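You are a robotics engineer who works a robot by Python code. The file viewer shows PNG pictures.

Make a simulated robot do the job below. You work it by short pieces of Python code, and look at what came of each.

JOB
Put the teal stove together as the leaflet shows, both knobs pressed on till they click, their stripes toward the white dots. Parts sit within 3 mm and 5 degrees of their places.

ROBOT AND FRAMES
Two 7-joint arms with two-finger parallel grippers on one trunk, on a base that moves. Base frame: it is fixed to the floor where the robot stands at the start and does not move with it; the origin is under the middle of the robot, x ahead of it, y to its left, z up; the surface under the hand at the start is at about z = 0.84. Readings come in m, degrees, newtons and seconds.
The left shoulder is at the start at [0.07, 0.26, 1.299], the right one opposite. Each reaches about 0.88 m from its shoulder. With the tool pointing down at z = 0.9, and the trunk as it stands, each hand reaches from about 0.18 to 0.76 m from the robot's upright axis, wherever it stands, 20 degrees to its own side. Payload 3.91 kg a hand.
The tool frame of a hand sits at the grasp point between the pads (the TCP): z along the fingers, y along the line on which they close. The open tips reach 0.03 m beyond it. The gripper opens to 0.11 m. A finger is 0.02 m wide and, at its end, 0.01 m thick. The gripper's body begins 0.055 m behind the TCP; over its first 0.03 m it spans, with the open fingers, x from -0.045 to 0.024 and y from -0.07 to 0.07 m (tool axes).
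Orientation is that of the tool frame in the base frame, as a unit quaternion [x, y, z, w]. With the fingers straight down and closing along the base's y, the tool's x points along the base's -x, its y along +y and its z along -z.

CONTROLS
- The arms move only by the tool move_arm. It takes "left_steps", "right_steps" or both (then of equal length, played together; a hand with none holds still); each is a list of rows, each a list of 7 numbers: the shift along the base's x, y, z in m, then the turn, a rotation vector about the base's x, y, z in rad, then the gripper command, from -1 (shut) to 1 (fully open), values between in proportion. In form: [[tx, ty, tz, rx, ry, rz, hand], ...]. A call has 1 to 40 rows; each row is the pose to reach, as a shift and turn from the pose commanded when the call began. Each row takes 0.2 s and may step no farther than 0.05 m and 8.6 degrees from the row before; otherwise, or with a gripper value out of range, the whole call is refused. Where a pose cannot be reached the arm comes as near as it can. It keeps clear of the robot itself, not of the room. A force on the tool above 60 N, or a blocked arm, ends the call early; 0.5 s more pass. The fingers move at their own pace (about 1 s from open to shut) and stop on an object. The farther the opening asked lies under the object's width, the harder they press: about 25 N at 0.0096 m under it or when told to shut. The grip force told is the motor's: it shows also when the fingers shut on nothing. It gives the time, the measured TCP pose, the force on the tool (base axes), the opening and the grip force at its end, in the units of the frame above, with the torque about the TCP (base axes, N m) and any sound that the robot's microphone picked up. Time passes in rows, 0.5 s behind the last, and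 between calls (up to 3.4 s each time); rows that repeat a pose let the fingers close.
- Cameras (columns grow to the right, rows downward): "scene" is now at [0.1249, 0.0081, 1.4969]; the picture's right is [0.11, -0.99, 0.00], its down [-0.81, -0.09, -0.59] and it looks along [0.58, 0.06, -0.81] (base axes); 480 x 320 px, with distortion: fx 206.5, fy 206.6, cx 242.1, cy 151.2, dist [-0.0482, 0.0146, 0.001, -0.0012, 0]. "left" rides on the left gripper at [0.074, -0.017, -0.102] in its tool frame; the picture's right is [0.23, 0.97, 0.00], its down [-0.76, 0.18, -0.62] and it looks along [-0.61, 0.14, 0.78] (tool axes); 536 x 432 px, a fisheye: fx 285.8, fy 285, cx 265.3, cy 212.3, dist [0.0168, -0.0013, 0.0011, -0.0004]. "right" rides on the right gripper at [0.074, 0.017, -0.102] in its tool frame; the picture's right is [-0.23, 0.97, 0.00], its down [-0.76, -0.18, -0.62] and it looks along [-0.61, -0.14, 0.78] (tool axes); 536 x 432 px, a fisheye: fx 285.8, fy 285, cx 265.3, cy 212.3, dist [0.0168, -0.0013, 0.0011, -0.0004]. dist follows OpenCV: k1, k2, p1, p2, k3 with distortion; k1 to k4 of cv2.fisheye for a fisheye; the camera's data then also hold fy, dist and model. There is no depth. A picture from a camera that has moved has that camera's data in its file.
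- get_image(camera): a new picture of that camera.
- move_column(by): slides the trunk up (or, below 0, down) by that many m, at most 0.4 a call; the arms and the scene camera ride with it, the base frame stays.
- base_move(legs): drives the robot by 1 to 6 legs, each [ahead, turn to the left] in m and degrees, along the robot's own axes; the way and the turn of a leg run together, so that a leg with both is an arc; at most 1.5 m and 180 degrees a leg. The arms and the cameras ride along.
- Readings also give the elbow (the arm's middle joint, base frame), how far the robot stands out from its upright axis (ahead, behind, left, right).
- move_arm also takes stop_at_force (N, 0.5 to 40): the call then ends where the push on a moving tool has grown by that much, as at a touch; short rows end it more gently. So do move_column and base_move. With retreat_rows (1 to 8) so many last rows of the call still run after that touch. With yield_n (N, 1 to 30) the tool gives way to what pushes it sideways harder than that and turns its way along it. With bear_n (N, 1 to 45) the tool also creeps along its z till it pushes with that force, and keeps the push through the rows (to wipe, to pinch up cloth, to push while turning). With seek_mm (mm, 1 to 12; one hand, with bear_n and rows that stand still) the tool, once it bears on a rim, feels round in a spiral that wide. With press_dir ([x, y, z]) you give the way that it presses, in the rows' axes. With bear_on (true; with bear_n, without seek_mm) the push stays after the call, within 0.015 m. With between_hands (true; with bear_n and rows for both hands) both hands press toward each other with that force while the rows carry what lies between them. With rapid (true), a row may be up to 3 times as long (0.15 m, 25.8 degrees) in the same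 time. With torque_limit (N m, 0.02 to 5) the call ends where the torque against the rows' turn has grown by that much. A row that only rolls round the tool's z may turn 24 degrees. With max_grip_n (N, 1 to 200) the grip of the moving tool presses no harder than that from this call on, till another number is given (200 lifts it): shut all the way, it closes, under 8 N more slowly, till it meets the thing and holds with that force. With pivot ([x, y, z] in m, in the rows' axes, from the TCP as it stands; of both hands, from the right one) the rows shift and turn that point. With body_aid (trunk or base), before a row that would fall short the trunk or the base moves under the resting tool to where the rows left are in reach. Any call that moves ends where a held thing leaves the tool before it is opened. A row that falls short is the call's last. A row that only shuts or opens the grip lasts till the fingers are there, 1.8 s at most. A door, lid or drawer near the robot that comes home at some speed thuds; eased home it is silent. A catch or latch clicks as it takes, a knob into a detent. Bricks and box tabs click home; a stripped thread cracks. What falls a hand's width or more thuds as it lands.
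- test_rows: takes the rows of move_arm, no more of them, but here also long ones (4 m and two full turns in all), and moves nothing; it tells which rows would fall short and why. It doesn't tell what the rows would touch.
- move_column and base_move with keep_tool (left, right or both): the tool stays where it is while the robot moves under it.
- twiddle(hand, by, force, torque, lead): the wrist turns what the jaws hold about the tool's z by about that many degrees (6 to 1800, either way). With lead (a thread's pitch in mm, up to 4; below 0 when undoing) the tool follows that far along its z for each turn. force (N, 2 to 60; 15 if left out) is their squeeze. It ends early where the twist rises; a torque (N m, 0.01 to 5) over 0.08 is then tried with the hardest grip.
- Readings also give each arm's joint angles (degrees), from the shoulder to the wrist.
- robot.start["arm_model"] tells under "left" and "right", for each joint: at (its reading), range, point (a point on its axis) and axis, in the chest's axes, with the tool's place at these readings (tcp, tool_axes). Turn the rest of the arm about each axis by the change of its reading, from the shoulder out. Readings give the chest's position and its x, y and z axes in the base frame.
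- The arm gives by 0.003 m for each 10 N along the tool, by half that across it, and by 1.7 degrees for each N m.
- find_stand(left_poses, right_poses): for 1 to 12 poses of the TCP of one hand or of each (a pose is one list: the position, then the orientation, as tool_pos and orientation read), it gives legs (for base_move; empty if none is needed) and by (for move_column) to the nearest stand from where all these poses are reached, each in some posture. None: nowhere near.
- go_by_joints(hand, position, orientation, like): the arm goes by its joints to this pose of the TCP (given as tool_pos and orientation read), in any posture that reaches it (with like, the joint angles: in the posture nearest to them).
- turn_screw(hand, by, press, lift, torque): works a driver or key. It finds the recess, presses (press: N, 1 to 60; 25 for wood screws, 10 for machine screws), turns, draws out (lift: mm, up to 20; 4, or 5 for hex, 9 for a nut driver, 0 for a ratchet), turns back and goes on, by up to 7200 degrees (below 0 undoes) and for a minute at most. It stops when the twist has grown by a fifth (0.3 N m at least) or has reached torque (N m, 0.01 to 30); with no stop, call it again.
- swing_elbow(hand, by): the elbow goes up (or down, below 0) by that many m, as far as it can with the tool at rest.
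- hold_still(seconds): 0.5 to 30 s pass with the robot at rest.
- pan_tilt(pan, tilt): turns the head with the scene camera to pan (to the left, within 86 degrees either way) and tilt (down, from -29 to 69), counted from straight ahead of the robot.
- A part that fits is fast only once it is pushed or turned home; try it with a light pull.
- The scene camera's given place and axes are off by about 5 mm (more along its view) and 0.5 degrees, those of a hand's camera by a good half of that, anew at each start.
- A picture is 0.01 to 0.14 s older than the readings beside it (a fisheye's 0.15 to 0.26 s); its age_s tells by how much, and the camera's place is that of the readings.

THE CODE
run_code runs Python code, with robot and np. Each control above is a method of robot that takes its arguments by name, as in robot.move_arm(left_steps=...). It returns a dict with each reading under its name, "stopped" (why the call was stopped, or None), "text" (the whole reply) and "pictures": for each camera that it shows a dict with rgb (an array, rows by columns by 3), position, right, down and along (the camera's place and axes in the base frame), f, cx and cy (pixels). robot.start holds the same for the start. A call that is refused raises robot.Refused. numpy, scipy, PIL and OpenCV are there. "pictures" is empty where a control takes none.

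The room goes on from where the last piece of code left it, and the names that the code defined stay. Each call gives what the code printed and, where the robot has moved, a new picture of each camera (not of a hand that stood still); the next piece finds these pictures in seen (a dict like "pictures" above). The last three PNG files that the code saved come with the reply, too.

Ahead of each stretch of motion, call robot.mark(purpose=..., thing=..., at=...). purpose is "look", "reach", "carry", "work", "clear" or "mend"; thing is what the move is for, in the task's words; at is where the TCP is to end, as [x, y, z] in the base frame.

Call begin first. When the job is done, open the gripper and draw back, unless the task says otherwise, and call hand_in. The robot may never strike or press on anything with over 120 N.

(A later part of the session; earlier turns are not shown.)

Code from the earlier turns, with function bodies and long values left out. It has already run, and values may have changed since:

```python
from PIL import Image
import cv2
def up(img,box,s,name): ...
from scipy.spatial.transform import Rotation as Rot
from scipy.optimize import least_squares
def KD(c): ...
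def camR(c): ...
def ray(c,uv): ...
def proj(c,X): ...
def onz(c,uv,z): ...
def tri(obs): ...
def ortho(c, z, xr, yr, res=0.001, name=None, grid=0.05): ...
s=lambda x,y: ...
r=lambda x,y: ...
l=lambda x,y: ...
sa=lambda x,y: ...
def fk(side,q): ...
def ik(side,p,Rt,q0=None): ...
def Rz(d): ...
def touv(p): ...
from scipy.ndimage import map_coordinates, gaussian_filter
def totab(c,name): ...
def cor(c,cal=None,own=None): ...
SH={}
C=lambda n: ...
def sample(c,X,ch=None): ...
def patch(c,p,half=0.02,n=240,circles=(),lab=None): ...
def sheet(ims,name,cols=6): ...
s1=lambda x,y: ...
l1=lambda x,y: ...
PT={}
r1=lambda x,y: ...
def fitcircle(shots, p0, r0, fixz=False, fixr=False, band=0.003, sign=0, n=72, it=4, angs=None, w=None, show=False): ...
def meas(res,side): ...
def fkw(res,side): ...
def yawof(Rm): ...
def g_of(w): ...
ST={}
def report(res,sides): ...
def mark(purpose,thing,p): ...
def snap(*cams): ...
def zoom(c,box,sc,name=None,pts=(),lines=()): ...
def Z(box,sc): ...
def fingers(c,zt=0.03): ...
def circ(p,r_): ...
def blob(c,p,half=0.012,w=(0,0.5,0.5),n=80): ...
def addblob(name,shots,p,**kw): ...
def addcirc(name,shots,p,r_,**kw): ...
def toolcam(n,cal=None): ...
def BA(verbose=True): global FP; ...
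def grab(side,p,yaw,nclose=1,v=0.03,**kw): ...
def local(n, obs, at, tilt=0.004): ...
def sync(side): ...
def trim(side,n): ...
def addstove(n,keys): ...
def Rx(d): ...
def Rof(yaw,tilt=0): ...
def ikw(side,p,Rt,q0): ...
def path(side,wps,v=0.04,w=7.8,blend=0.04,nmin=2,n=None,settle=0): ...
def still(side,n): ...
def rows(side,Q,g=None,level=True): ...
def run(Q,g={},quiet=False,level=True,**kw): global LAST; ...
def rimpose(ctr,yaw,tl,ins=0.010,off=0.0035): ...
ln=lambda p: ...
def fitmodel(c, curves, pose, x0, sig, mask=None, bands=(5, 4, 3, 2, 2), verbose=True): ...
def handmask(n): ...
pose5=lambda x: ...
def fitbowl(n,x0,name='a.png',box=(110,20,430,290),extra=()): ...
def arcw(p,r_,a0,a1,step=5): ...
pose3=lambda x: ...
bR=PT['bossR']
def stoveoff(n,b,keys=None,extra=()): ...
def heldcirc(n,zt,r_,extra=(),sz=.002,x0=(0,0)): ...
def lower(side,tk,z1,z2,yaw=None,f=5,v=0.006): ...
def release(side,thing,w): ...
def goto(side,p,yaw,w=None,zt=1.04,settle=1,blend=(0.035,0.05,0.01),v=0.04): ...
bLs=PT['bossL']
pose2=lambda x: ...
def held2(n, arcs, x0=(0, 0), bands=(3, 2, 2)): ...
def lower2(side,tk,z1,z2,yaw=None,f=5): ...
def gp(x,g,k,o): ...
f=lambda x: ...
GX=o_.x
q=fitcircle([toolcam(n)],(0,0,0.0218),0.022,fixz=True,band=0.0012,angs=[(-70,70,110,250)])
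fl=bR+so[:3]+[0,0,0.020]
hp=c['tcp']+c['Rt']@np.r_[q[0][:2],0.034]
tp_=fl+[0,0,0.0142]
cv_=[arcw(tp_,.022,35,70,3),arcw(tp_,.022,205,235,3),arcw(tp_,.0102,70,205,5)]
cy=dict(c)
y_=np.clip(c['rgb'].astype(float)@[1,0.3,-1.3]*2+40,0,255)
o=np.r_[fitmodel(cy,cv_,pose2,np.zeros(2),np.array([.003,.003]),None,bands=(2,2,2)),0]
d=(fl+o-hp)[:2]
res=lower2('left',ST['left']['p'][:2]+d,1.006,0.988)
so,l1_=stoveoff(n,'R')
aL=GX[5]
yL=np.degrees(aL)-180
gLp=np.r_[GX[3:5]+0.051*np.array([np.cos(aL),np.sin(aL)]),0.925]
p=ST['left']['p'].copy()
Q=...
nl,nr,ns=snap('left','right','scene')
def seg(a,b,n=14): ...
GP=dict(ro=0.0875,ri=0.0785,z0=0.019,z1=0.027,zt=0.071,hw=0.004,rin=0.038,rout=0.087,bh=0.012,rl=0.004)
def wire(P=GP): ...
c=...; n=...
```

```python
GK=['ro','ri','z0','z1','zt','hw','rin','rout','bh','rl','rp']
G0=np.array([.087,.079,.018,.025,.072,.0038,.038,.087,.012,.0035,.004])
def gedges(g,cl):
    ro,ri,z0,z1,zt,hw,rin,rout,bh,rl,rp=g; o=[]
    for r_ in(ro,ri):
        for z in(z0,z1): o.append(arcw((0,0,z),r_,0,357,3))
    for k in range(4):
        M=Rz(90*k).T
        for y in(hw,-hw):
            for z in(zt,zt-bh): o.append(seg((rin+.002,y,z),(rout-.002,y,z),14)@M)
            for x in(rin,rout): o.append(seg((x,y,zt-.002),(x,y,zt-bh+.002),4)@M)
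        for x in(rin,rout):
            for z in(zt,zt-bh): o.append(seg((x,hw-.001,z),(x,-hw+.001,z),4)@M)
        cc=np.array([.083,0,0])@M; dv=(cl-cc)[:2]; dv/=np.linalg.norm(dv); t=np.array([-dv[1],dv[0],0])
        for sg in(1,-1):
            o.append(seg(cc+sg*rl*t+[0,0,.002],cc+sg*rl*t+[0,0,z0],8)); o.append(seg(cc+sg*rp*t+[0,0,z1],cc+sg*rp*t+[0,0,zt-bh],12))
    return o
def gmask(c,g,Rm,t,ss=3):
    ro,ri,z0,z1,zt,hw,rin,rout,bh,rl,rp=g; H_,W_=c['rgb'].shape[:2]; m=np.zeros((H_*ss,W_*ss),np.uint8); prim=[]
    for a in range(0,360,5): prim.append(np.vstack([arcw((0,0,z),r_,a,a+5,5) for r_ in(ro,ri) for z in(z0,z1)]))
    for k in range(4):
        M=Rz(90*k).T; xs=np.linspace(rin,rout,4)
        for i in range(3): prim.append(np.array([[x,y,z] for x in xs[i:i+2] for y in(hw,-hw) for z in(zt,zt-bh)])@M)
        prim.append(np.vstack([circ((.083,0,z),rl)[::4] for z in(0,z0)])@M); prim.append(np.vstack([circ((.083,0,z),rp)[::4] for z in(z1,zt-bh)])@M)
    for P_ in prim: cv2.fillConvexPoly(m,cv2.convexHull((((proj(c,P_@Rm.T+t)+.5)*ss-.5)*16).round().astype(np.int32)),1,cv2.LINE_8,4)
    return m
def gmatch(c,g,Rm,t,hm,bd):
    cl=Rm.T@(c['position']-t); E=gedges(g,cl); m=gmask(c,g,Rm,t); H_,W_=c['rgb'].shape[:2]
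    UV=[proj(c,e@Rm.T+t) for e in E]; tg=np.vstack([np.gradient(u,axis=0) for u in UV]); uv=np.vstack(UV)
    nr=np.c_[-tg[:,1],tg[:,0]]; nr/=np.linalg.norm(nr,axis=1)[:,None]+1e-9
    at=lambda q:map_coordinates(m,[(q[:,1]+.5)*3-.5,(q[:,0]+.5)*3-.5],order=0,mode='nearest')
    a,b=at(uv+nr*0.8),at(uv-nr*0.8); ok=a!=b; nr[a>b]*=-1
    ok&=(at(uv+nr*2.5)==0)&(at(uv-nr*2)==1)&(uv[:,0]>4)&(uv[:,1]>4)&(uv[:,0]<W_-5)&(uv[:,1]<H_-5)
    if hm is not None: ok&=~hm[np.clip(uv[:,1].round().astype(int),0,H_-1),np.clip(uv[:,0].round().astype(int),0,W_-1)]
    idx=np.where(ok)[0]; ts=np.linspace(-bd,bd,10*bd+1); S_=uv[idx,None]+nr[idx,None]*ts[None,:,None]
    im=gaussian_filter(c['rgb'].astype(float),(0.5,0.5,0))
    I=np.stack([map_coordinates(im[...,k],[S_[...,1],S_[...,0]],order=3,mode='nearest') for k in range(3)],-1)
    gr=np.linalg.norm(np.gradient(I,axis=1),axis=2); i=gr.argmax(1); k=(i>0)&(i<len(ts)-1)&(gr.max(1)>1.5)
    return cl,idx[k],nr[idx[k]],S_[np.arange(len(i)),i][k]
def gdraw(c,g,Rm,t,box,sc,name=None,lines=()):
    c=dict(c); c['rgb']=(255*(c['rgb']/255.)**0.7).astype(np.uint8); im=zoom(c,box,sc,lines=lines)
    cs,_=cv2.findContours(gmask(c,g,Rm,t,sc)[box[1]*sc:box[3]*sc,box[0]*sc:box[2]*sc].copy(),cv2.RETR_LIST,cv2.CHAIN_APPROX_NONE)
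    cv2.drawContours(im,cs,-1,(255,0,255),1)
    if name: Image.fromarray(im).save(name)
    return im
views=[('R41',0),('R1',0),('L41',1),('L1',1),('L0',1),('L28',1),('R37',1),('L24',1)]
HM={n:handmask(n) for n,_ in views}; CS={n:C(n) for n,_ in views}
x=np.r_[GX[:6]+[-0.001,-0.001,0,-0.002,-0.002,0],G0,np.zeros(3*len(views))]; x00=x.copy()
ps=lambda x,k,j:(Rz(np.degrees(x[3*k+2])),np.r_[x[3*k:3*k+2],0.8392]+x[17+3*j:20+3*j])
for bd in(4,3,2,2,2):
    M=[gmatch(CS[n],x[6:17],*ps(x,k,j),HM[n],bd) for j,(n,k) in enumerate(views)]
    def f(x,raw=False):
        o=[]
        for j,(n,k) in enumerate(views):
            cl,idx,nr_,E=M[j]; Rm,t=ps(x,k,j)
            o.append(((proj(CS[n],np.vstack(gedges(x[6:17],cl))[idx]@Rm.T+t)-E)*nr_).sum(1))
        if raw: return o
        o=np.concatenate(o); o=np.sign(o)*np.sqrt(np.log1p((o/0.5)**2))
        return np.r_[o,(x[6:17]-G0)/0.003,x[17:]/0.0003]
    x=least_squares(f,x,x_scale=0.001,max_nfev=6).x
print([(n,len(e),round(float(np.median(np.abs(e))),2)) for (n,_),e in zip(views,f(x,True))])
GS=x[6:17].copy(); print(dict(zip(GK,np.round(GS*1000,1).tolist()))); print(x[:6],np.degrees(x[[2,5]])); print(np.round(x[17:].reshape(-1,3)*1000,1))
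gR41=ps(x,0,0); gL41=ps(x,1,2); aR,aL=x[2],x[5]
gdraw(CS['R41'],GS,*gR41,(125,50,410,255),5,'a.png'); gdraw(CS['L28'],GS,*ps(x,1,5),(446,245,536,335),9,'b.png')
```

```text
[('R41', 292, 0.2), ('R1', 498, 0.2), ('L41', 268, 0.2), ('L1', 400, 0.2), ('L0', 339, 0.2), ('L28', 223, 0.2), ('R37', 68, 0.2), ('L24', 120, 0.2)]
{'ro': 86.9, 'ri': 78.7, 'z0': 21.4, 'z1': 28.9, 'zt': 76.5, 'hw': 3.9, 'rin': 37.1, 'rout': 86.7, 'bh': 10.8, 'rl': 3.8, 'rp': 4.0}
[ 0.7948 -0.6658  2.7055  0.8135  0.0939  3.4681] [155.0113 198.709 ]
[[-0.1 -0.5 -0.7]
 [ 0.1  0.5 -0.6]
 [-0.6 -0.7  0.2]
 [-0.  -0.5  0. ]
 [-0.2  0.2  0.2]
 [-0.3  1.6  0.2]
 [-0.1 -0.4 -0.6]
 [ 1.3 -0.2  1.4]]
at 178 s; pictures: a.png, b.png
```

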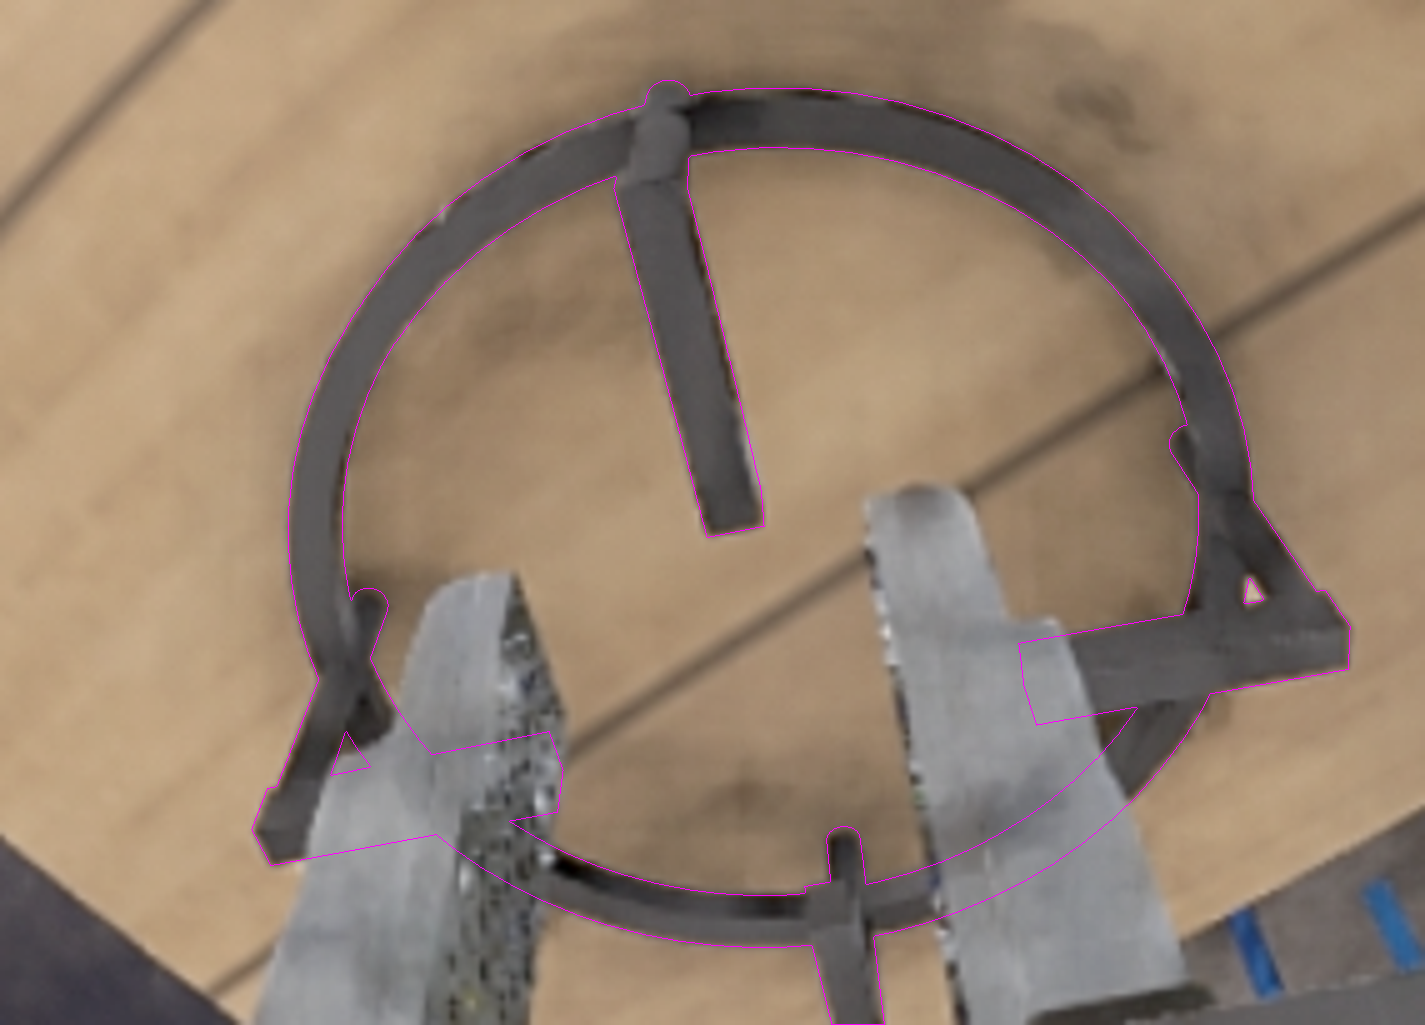

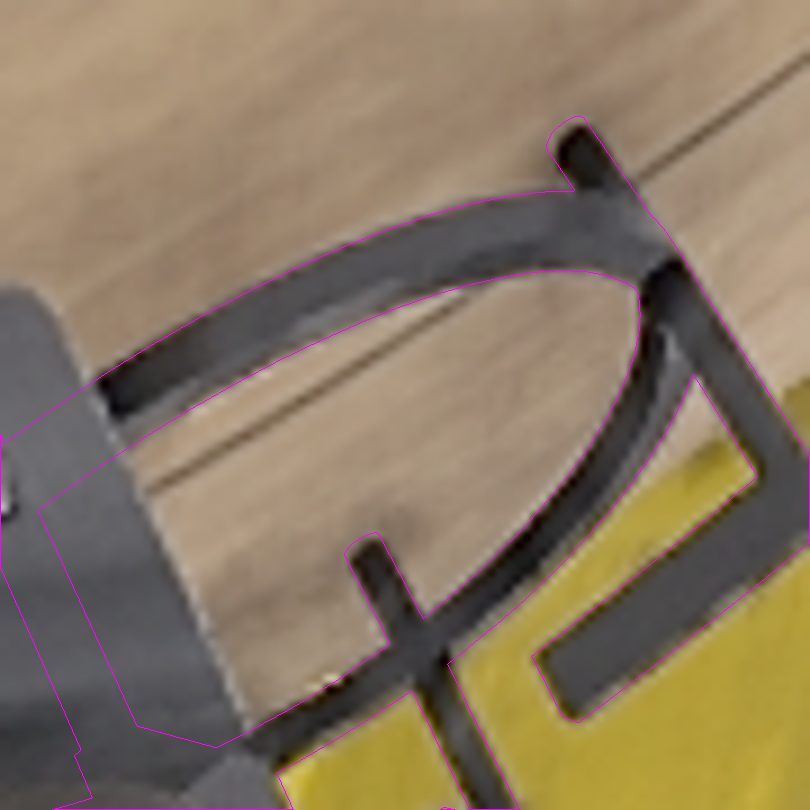

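```python
def gfit(n,Rm0,t0,bands=(4,3,2,2),sig=None,hm=True):
    c=C(n); hm=handmask(n) if hm else None; x=np.zeros(6); sig=np.r_[[.01]*3,[.05]*3] if sig is None else sig
    ps_=lambda x:(Rot.from_rotvec(x[3:]).as_matrix()@Rm0,t0+x[:3])
    for bd in bands:
        cl,idx,nr_,E=gmatch(c,GS,*ps_(x),hm,bd); P_=np.vstack(gedges(GS,cl))[idx]
        def e(x): Rm,t=ps_(x); return ((proj(c,P_@Rm.T+t)-E)*nr_).sum(1)
        def f(x): o=e(x); return np.r_[np.sign(o)*np.sqrt(np.log1p((o/0.5)**2)),x/sig]
        x=least_squares(f,x,x_scale=0.001).x
    Rm,t=ps_(x); print('grate',n,'n',len(idx),'med %.2f'%np.median(np.abs(e(x))),'centre',t,'az %.2f'%(np.degrees(np.arctan2(Rm[1,0],Rm[0,0]))%360),'up axis deg',np.round(np.degrees(Rm[:2,2]),2))
    return Rm,t
def intool(n,G): c=SH[n]; return c['Rt'].T@G[0],c['Rt'].T@(G[1]-c['tcp'])
def fromtool(n,G): c=SH[n]; return c['Rt']@G[0],c['Rt']@G[1]+c['tcp']
ST['left']['p']=SH['L41']['tcp'].copy()
yL=np.degrees(aL)-180; gLp=gL41[1]+gL41[0]@np.array([0.049,0,0.092])
mark('reach','left grate',gLp)
res=grab('left',gLp,yL,nclose=2)
assert 0.005<res['left_gripper_width']<0.009
n=snap('left')[0]; G=gfit(n,*gL41); GT=intool(n,G); print(GT[1])
mark('carry','left grate',np.r_[bLs[:2]+0.049*np.array([-.7071,.7071]),1.002])
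run({'left':path('left',[(gLp+[-0.003,0,0.03],yL)],v=0.015,settle=2)})
n=snap('left')[0]; G=gfit(n,*fromtool(n,GT)); GT=intool(n,G); print(GT[1])
gdraw(C(n),GS,*G,(60,50,460,300),3,'a.png')
```

```text
t 180.1 stopped: None
  >> left joints allow a turn about the tool's z of: [320.0, -70.0]
  left cmd [0.7665 0.0775 0.9314] meas [0.7666 0.0781 0.9314] fk [0.7655 0.0769 0.9299] yaw 19.0 zax [-0.002   0.0001] 
    F [0.5 0.6 1.1] T [-0.02  0.04  0.07] w 0.0078 gf 25.0 q [87.6, 21.0, -124.2, 38.9, -64.6, 24.9, 133.9]
  shot L42 tcp by cam [0.7669 0.0765 0.9326]
grate L42 n 221 med 0.20 centre [0.8133 0.0934 0.8406] az 199.02 up axis deg [ 0.19 -0.03]
[-0.0494 -0.0001  0.0913]
t 181.6 stopped: None
  >> left joints allow a turn about the tool's z of: [320.0, -50.0]
  left cmd [0.7635 0.0775 0.9614] meas [0.7632 0.0764 0.9591] fk [0.7617 0.0775 0.9608] yaw 18.8 zax [-0.0001 -0.002 ] 
    F [ 0.5 -0.3 -5.3] T [-0.11  0.19  0.  ] w 0.0078 gf 24.9 q [91.2, 24.0, -121.3, 45.2, -67.7, 22.1, 134.9]
  shot L43 tcp by cam [0.7636 0.0762 0.9604]
grate L43 n 236 med 0.19 centre [0.8083 0.0914 0.8669] az 198.78 up axis deg [1.54 0.58]
[-0.0474 -0.      0.0928]
at 182 s; pictures: scene, left, a.png
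```

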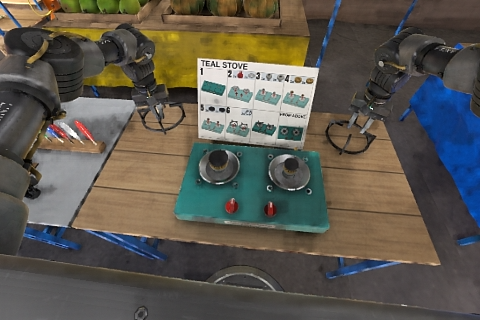

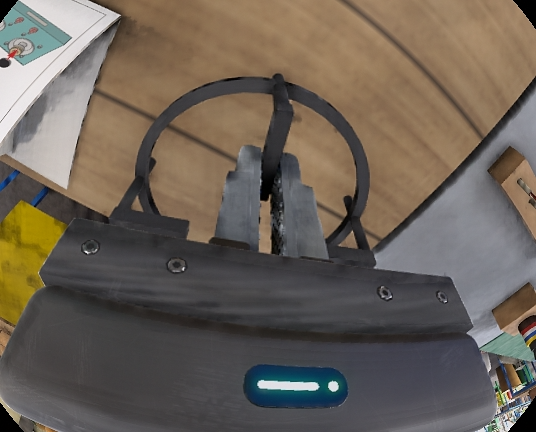

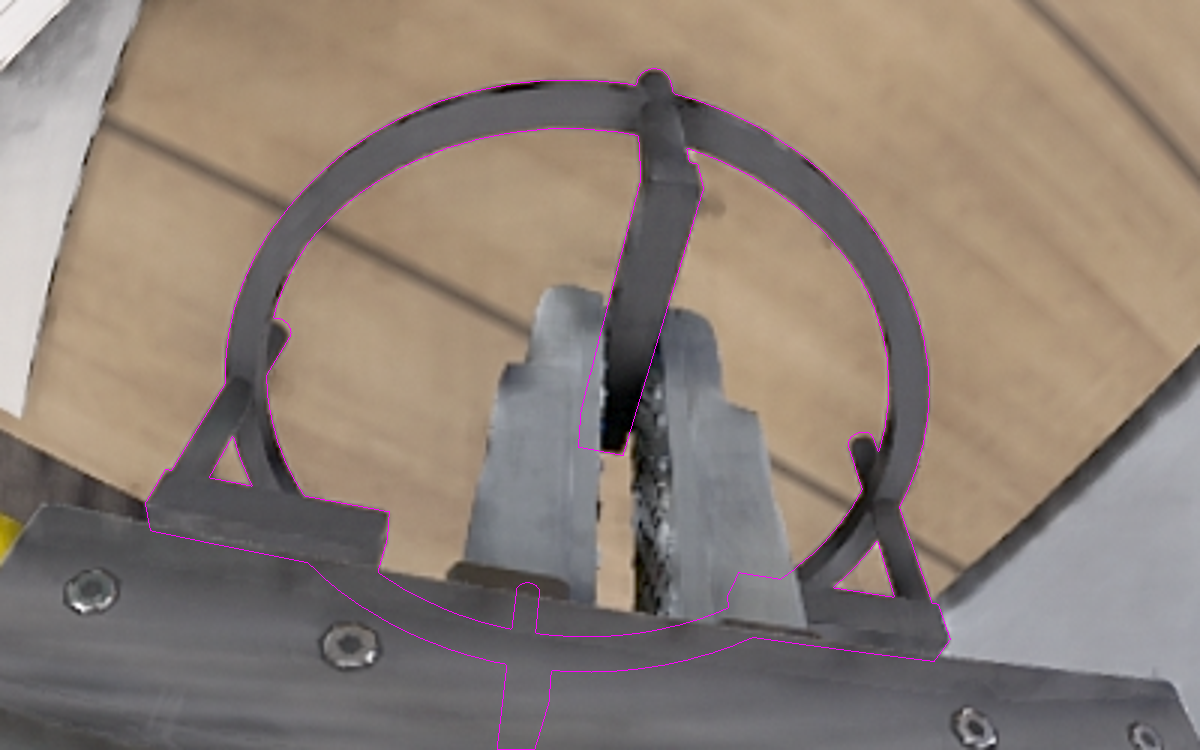

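```python
p=ST['left']['p']
run({'left':path('left',[(p+[-0.06,0,0.03],yL-10)],v=0.025,settle=1)})
n=snap('left')[0]; G=gfit(n,*fromtool(n,GT)); GT2=intool(n,G); print(GT2[1],np.degrees(Rot.from_matrix(GT2[0]@GT[0].T).as_rotvec()))
```

```text
t 183.2 stopped: None
  >> left joints allow a turn about the tool's z of: [320.0, -40.0]
  left cmd [0.7035 0.0775 0.9914] meas [0.7039 0.0773 0.9886] fk [0.7025 0.0775 0.9912] yaw 9.1 zax [0.0025 0.0037] 
    F [-0.4  0.2 -5.2] T [-0.04  0.22  0.06] w 0.0078 gf 24.9 q [97.7, 36.5, -117.4, 74.0, -69.5, 11.8, 137.9]
  shot L44 tcp by cam [0.7048 0.0763 0.9909]
grate L44 n 241 med 0.19 centre [0.7492 0.084  0.8953] az 188.99 up axis deg [3.2  0.32]
[-0.0451 -0.0003  0.0946] [0.0598 1.795  0.0774]
at 183 s; pictures: scene, left
```

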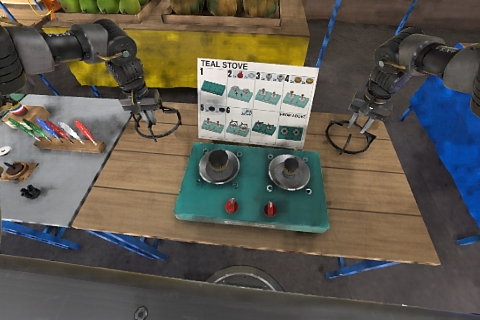

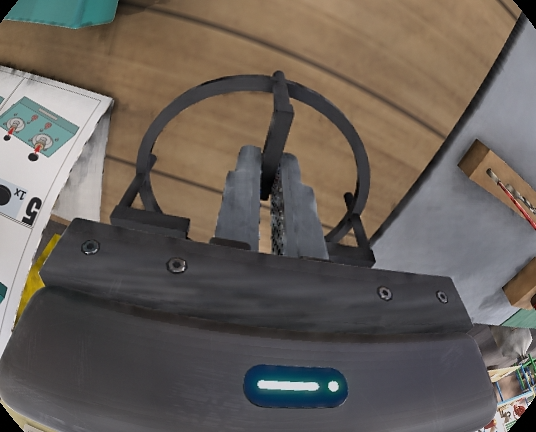

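```python
n=snap('left')[0]; G=gfit(n,*fromtool(n,GT2)); GT3=intool(n,G); print(GT3[1],np.degrees(Rot.from_matrix(GT3[0]@GT2[0].T).as_rotvec()))
LAST=robot.hold_still(seconds=0.6); report(LAST,['left'])
n=snap('left')[0]; G=gfit(n,*fromtool(n,GT3)); GT4=intool(n,G); print(GT4[1],np.degrees(Rot.from_matrix(GT4[0]@GT3[0].T).as_rotvec()))
```

```text
shot L45 tcp by cam [0.7048 0.0763 0.9909]
grate L45 n 241 med 0.20 centre [0.7492 0.084  0.8953] az 188.99 up axis deg [3.19 0.32]
[-0.0451 -0.0003  0.0946] [ 0.002  -0.0095  0.0044]
t 183.8 stopped: None
  left cmd [0.7035 0.0775 0.9914] meas [0.7036 0.077  0.9891] fk [0.702  0.0775 0.9913] yaw 9.1 zax [0.0045 0.0034] 
    F [ 0.6 -0.5 -4.5] T [-0.03  0.25 -0.04] w 0.0078 gf 25.0 q [97.7, 36.6, -117.3, 74.2, -69.5, 11.7, 138.0]
  shot L46 tcp by cam [0.7036 0.0768 0.9908]
grate L46 n 242 med 0.20 centre [0.748  0.0841 0.8952] az 189.00 up axis deg [3.31 0.32]
[-0.0445 -0.0001  0.0949] [-0.0563  0.2216 -0.0133]
at 184 s; pictures: scene
```

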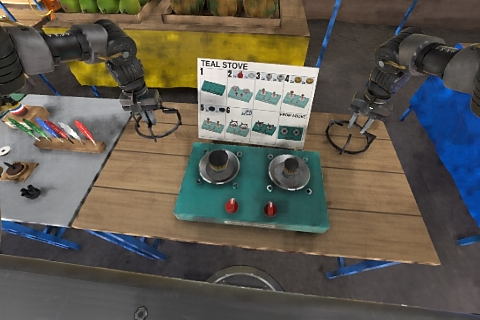

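```python
p=ST['left']['p'].copy(); y=ST['left']['yaw']
mark('mend','left grate',np.r_[p[:2],0.9325])
Q=np.vstack([path('left',[((*p[:2],0.947),y)],v=0.02)[:-1],[[*p[:2],z,y,0] for z in(0.945,0.941,0.938,0.935,0.9332,0.9325,0.9325)]])
run({'left':Q})
run({'left':still('left',1)},{'left':g_of(0.03)})
n,ns=snap('left','scene')
G=gfit(n,Rz(189),np.array([0.750,0.0845,0.8395]))
gdraw(C(n),GS,*G,(60,50,460,300),3,'a.png')
```

```text
t 186.1 stopped: None
  >> left joints allow a turn about the tool's z of: [320.0, -40.0]
  left cmd [0.7035 0.0775 0.9325] meas [0.703  0.0771 0.9324] fk [0.7022 0.0773 0.9337] yaw 9.1 zax [0.017  0.0057] 
    F [ 0.2  0.1 -1.9] T [ 0.04 -0.18  0.02] w 0.0078 gf 24.3 q [90.9, 35.7, -117.0, 70.9, -64.3, 8.2, 136.9]
t 186.9 stopped: None
  >> left joints allow a turn about the tool's z of: [320.0, -40.0]
  left cmd [0.7035 0.0775 0.9325] meas [0.7033 0.0777 0.932 ] fk [0.7025 0.0781 0.931 ] yaw 8.6 zax [0.0023 0.0017] 
    F [-0.5 -0.6  0.9] T [ 0.03 -0.    0.01] w 0.0299 gf 0.0 q [90.7, 35.0, -117.4, 69.5, -64.8, 9.6, 135.7]
  shot L47 tcp by cam [0.7019 0.0765 0.9324]
grate L47 n 225 med 0.20 centre [0.7508 0.0856 0.8397] az 188.72 up axis deg [0.22 0.  ]
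at 187 s; pictures: scene, left, a.png
```

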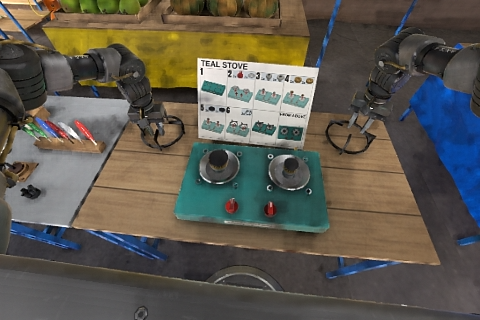

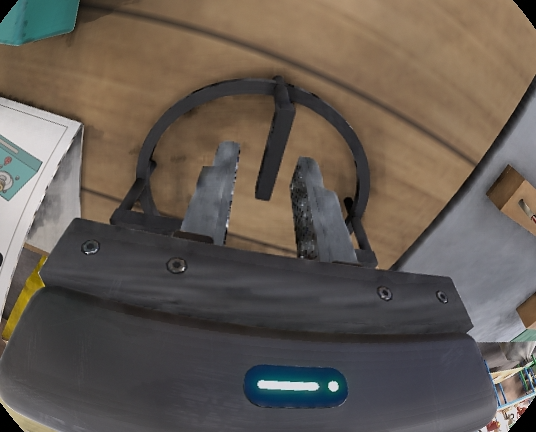

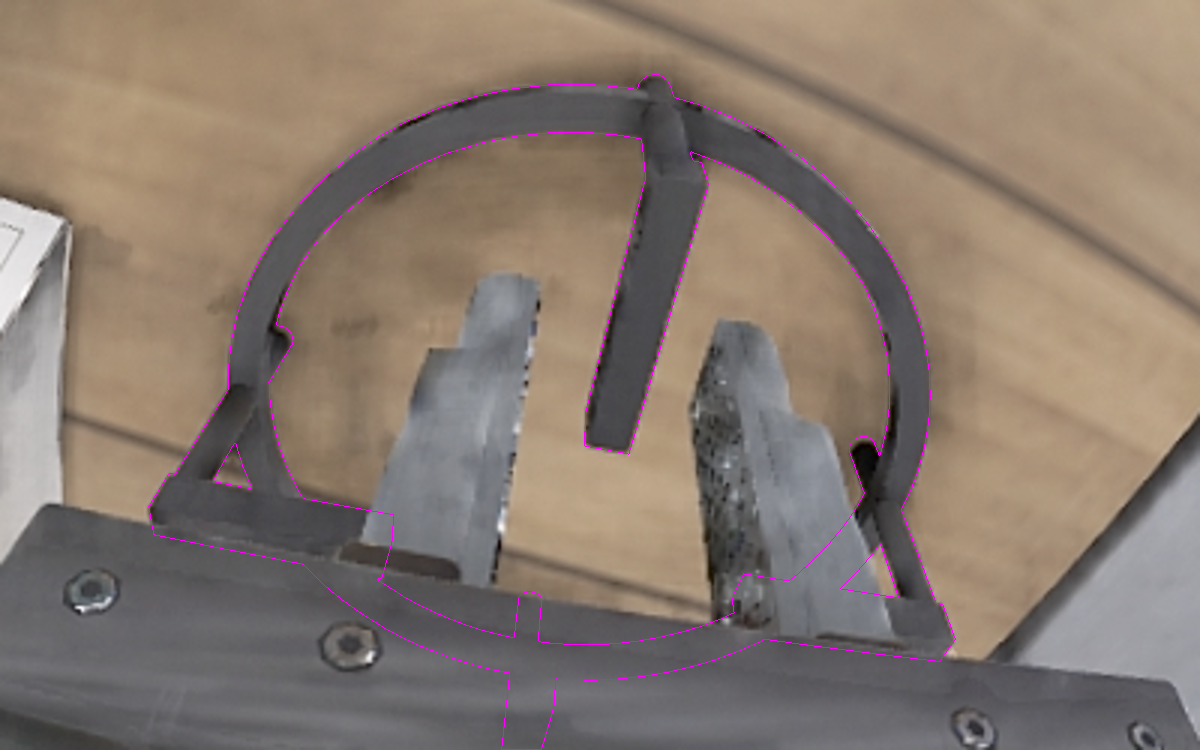

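```python
GL=(Rz(188.72),np.array([0.7511,0.0856,0.8394]))
ST['left']['p']=SH['L47']['tcp'].copy(); yL=8.7
gLp=GL[1]+GL[0]@np.array([0,-0.062,0.0765-0.009+0.0295]); print(gLp)
mark('mend','left grate',gLp)
p=ST['left']['p'].copy()
Q=path('left',[((*p[:2],0.975),yL),((*gLp[:2],0.975),yL),(gLp,yL)],v=0.022,blend=0.015,settle=1)
run({'left':Q},{'left':g_of(0.072)})
n=snap('left')[0]; G=gfit(n,*GL); GT=intool(n,G); print(GT[1])
assert abs(GT[1][0])<0.003 and abs(GT[1][1]+0.062)<0.003
res=run({'left':still('left',2)},{'left':-1.0})
assert 0.046<res['left_gripper_width']<0.052
n=snap('left')[0]; G=gfit(n,*G); GT=intool(n,G); print(GT[1])
mark('carry','left grate',np.r_[bLs[:2]+0.062*np.array([.7071,.7071]),1.007])
run({'left':path('left',[(gLp+[0,0,0.025],yL),(gLp+[-0.05,0,0.05],yL-10)],v=0.02,blend=0.012,settle=1)})
n=snap('left')[0]; G=gfit(n,*fromtool(n,GT)); GT2=intool(n,G); print(GT2[1],np.degrees(Rot.from_matrix(GT2[0]@GT[0].T).as_rotvec()))
gdraw(C(n),GS,*G,(0,30,400,280),3,'a.png')
```

```text
[0.7417 0.1469 0.9364]
t 189.1 stopped: None
  >> left joints allow a turn about the tool's z of: [310.0, -80.0]
  left cmd [0.7417 0.1469 0.9364] meas [0.741  0.1466 0.935 ] fk [0.7427 0.1475 0.9367] yaw 8.9 zax [0.0003 0.002 ] 
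    F [-0.3 -1.1 -0.3] T [0.02 0.01 0.01] w 0.0716 gf 0.1 q [89.1, 30.1, -124.0, 44.6, -63.7, 23.0, 119.9]
  shot L48 tcp by cam [0.7424 0.1463 0.9362]
grate L48 n 321 med 0.20 centre [0.751  0.085  0.8366] az 188.69 up axis deg [ 0.03 -0.2 ]
[ 0.0004 -0.0624  0.0988]
t 190.5 stopped: None
  >> left joints allow a turn about the tool's z of: [310.0, -80.0]
  left cmd [0.7417 0.1469 0.9364] meas [0.7424 0.1473 0.9359] fk [0.742  0.1476 0.9363] yaw 8.9 zax [0.0003 0.002 ] 
    F [-0.3 -0.5 -0.2] T [ 0.17  0.12 -0.02] w 0.0498 gf 25.4 q [89.1, 30.2, -123.9, 44.8, -63.8, 22.9, 119.9]
  shot L49 tcp by cam [0.7421 0.1455 0.9369]
grate L49 n 301 med 0.20 centre [0.7519 0.0852 0.8396] az 188.61 up axis deg [ 0.06 -0.09]
[ 0.0001 -0.0621  0.0967]
t 192.4 stopped: None
  >> left joints allow a turn about the tool's z of: [300.0, -60.0]
  left cmd [0.6917 0.1469 0.9864] meas [0.6921 0.1471 0.9876] fk [0.6928 0.1476 0.9862] yaw -1.0 zax [0.0063 0.0006] 
    F [-0.6 -0.3 -5.2] T [ 0.3  -0.03  0.04] w 0.0498 gf 25.0 q [99.6, 42.2, -122.8, 71.9, -66.5, 14.6, 120.4]
  shot L50 tcp by cam [0.6929 0.1469 0.9883]
grate L50 n 296 med 0.20 centre [0.6918 0.0849 0.8912] az 178.71 up axis deg [-0.24 -0.  ]
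[ 0.0002 -0.0621  0.0967] [ 0.02    0.0352 -0.0315]
at 192 s; pictures: scene, left, a.png
```

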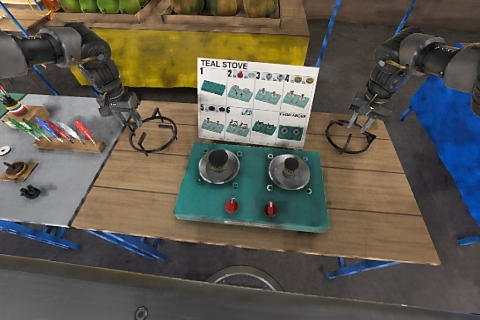

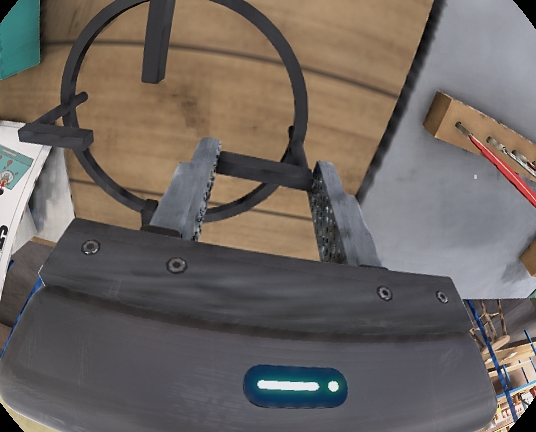

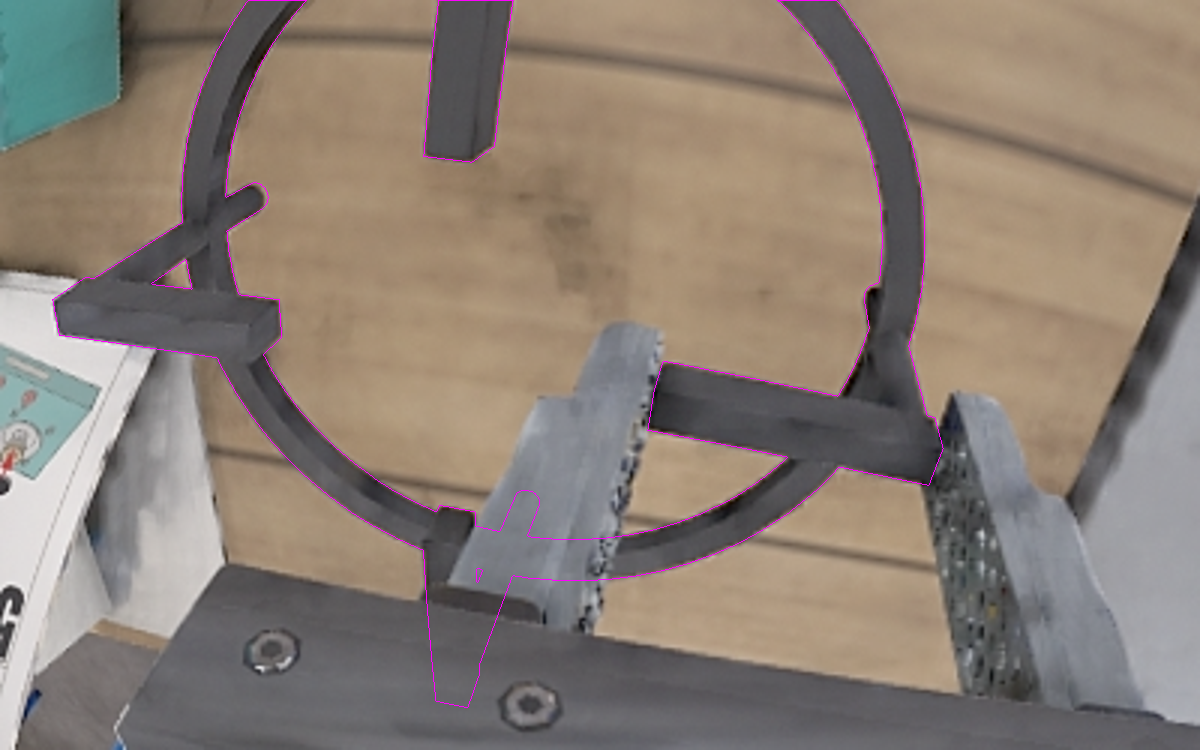

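```python
GTL=GT2
def tcp_for(ctr,yaw,GT): return np.array(ctr,float)-Rof(yaw)@GT[1]
SC={b:np.mean([PT['sock%s_%s'%(b,k)] for k in('fl','fr','bl','br')],0) for b in 'LR'}; print(SC)
yf=-45.1
wp=[((0.66,0.075,1.0),-10),((0.585,-0.06,1.0),-35),((*SC['L'][:2],1.0),yf),((*SC['L'][:2],0.926),yf)]
Q=path('left',[(tcp_for(c_,y_,GTL),y_) for c_,y_ in wp],v=0.028,blend=[0.04,0.05,0.015],settle=2)
run({'left':Q})
n,ns=snap('left','scene'); print(n)
def align(n,b,GT,box):
    c=C(n); G=gfit(n,*fromtool(n,GT),bands=(2,2))
    gm=cv2.dilate(gmask(c,GS,*G,1),np.ones((5,5),np.uint8))>0
    at=SC[b]; cv_=[circ(PT[k],.0091) for k in PT if k.startswith('sock')]+[circ(PT[k],.004)[::2] for k in('dotL','dotR')]
    m=np.zeros(gm.shape,np.uint8)
    for bb in 'LR':
        cv2.fillConvexPoly(m,cv2.convexHull(proj(c,circ(np.r_[PT['boss'+bb][:2],0.926],.067)).round().astype(np.int32)),1)
        cv2.fillConvexPoly(m,cv2.convexHull(proj(c,np.vstack([circ(np.r_[PT['boss'+bb][:2],z],.031) for z in(.95,.975)])).round().astype(np.int32)),1)
    pose=lambda x:(Rz(np.degrees(x[3])),at+x[:3]-Rz(np.degrees(x[3]))@at)
    x=fitmodel(c,cv_,pose,np.zeros(4),np.array([.003,.003,.003,.003]),gm|handmask(n)|(m>0),bands=(3,3,2,2)); Rm,t=pose(x)
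    print('stove off mm',np.round(x[:3]*1000,2),'yaw %.2f'%np.degrees(x[3]))
    legs=np.array([G[0]@Rz(90*k)@[0.083,0,0]+G[1] for k in range(4)]); so_=np.array([Rm@PT['sock%s_%s'%(b,k)]+t for k in('fl','fr','bl','br')])
    so_=so_[[np.linalg.norm(so_-l_,axis=1).argmin() for l_ in legs]]; print('socket-leg mm\n',np.round((so_-legs)*1000,1))
    a_,b_=(legs-legs.mean(0))[:,:2],(so_-so_.mean(0))[:,:2]
    dyaw=np.degrees(np.arctan2((a_[:,0]*b_[:,1]-a_[:,1]*b_[:,0]).sum(),(a_*b_).sum())); d=so_.mean(0)-legs.mean(0); print('d',d,'dyaw',dyaw)
    gdraw(c,GS,*G,box,3,'a.png',lines=[k@Rm.T+t for k in cv_])
    return G,d,dyaw
G,d,dyaw=align(n,'L',GTL,(0,0,450,290))
```

```text
{'L': array([ 0.5708, -0.1838,  0.9174]), 'R': array([ 0.5704, -0.4081,  0.9174])}
t 196.9 stopped: None
  >> left joints allow a turn about the tool's z of: [310.0, -50.0]
  left cmd [ 0.615  -0.1401  1.0227] meas [ 0.6151 -0.1398  1.0233] fk [ 0.6155 -0.1394  1.0235] yaw -44.9 zax [ 0.0038 -0.0051] 
    F [-0.5  0.  -5.1] T [ 0.22 -0.18  0.  ] w 0.0498 gf 24.8 q [104.8, 19.9, -117.1, 102.8, -65.4, 8.6, 127.3]
  shot L51 tcp by cam [ 0.6158 -0.14    1.0241]
L51
grate L51 n 295 med 0.18 centre [ 0.5724 -0.184   0.927 ] az 134.82 up axis deg [-0.34  0.18]
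  fit n 225 med px 0.23
stove off mm [-0.62  0.7   0.38] yaw -0.01
socket-leg mm
 [[-2.5  1.  -8.7]
 [-2.2  0.9 -9. ]
 [-2.3  1.  -9.7]
 [-2.1  0.6 -9.3]]
d [-0.0023  0.0009 -0.0092] dyaw -0.013227713556586909
at 197 s; pictures: scene, left, a.png
```

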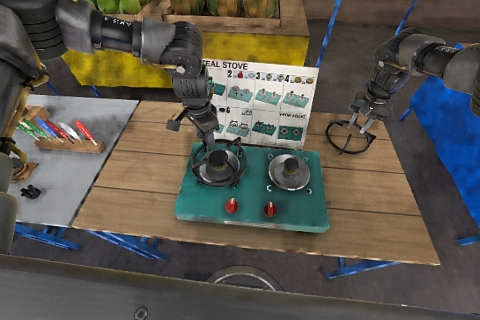

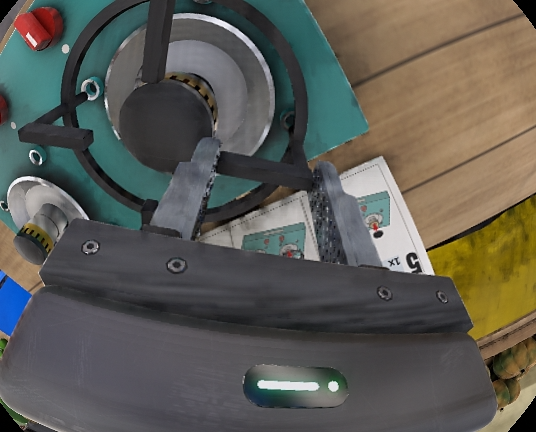

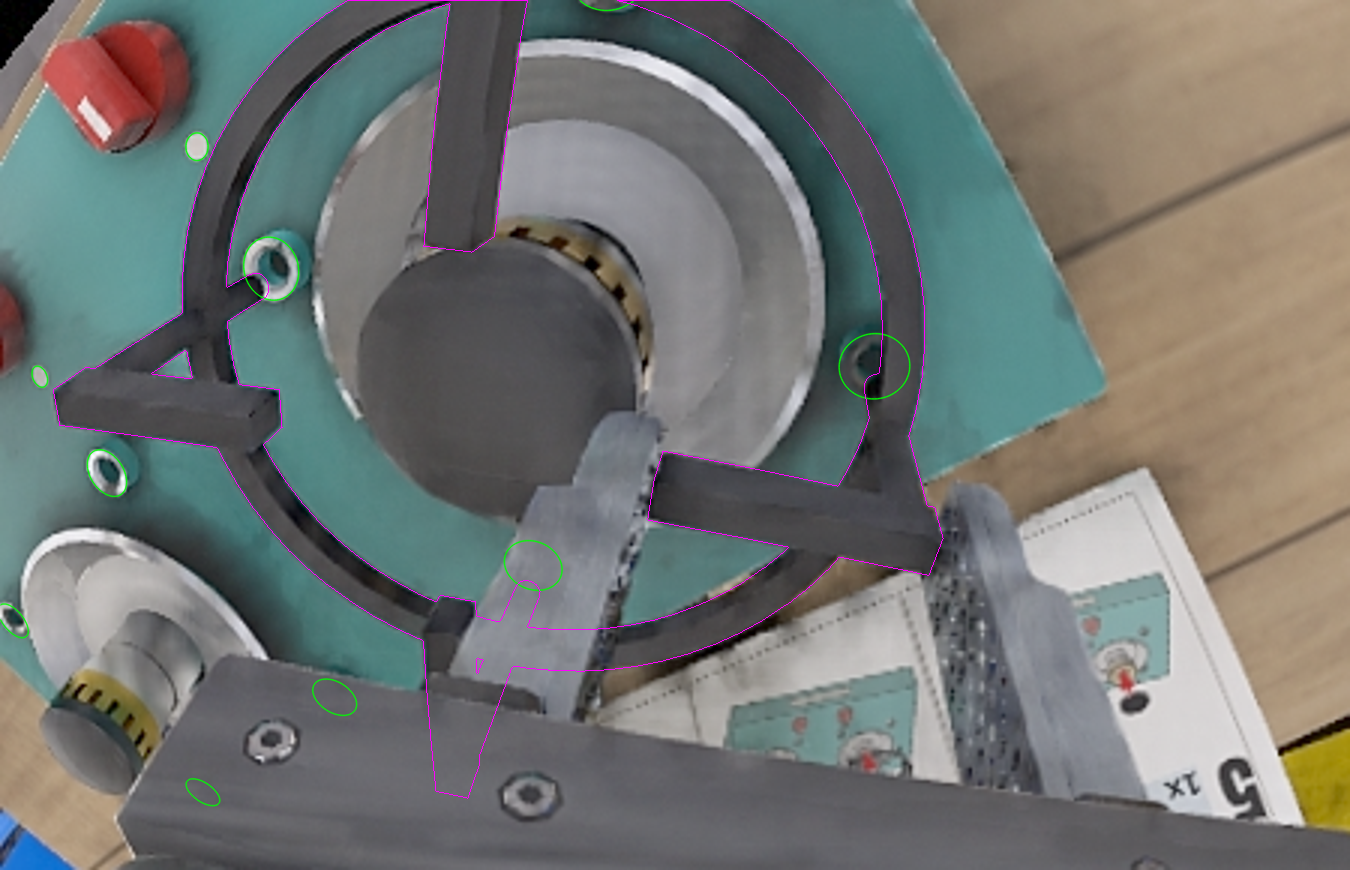

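```python
p=ST['left']['p'].copy(); tk=p[:2]+d[:2]
Q=np.array([[*tk,p[2]-dz,yf,0] for dz in(.002,.004,.007,.010,.013,.015,.017,.019,.021,.023)])
res=run({'left':Q},stop_at_force=7,level=False)
n,ns=snap('left','scene'); print(n)
G,d,dyaw=align(n,'L',GTL,(0,0,450,290))
```

```text
t 199.4 stopped: stopped in row 10 (left hand): the force on the tool changed by as much as was asked; the commanded pose now lies on the row's line, as far along as the tool got
  >> left joints allow a turn about the tool's z of: [300.0, -50.0]
  >> stopped in row 10 (left hand): the force on the tool changed by as much as was asked; the commanded pose now lies on the row's line, as far along as the tool got
  left cmd [ 0.6146 -0.1392  1.0062] meas [ 0.6139 -0.1391  1.0064] fk [ 0.614  -0.1389  1.0057] yaw -44.9 zax [ 0.0021 -0.0039] 
    F [ 0.9  0.6 -3.7] T [ 0.07 -0.11 -0.01] w 0.0498 gf 25.3 q [102.7, 19.9, -117.5, 102.4, -64.7, 6.6, 126.9]
  shot L52 tcp by cam [ 0.6151 -0.1395  1.006 ]
L52
grate L52 n 286 med 0.18 centre [ 0.5714 -0.1831  0.9095] az 134.83 up axis deg [-0.11 -0.18]
  fit n 166 med px 0.24
stove off mm [1.07 0.   0.41] yaw -0.18
socket-leg mm
 [[ 0.4 -0.5  8.2]
 [ 0.4 -0.6  8.6]
 [ 0.3 -0.8  8.4]
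 [ 0.8 -1.2  8. ]]
d [ 0.0005 -0.0008  0.0083] dyaw -0.18684691141109247
at 199 s; pictures: scene, left, a.png
```

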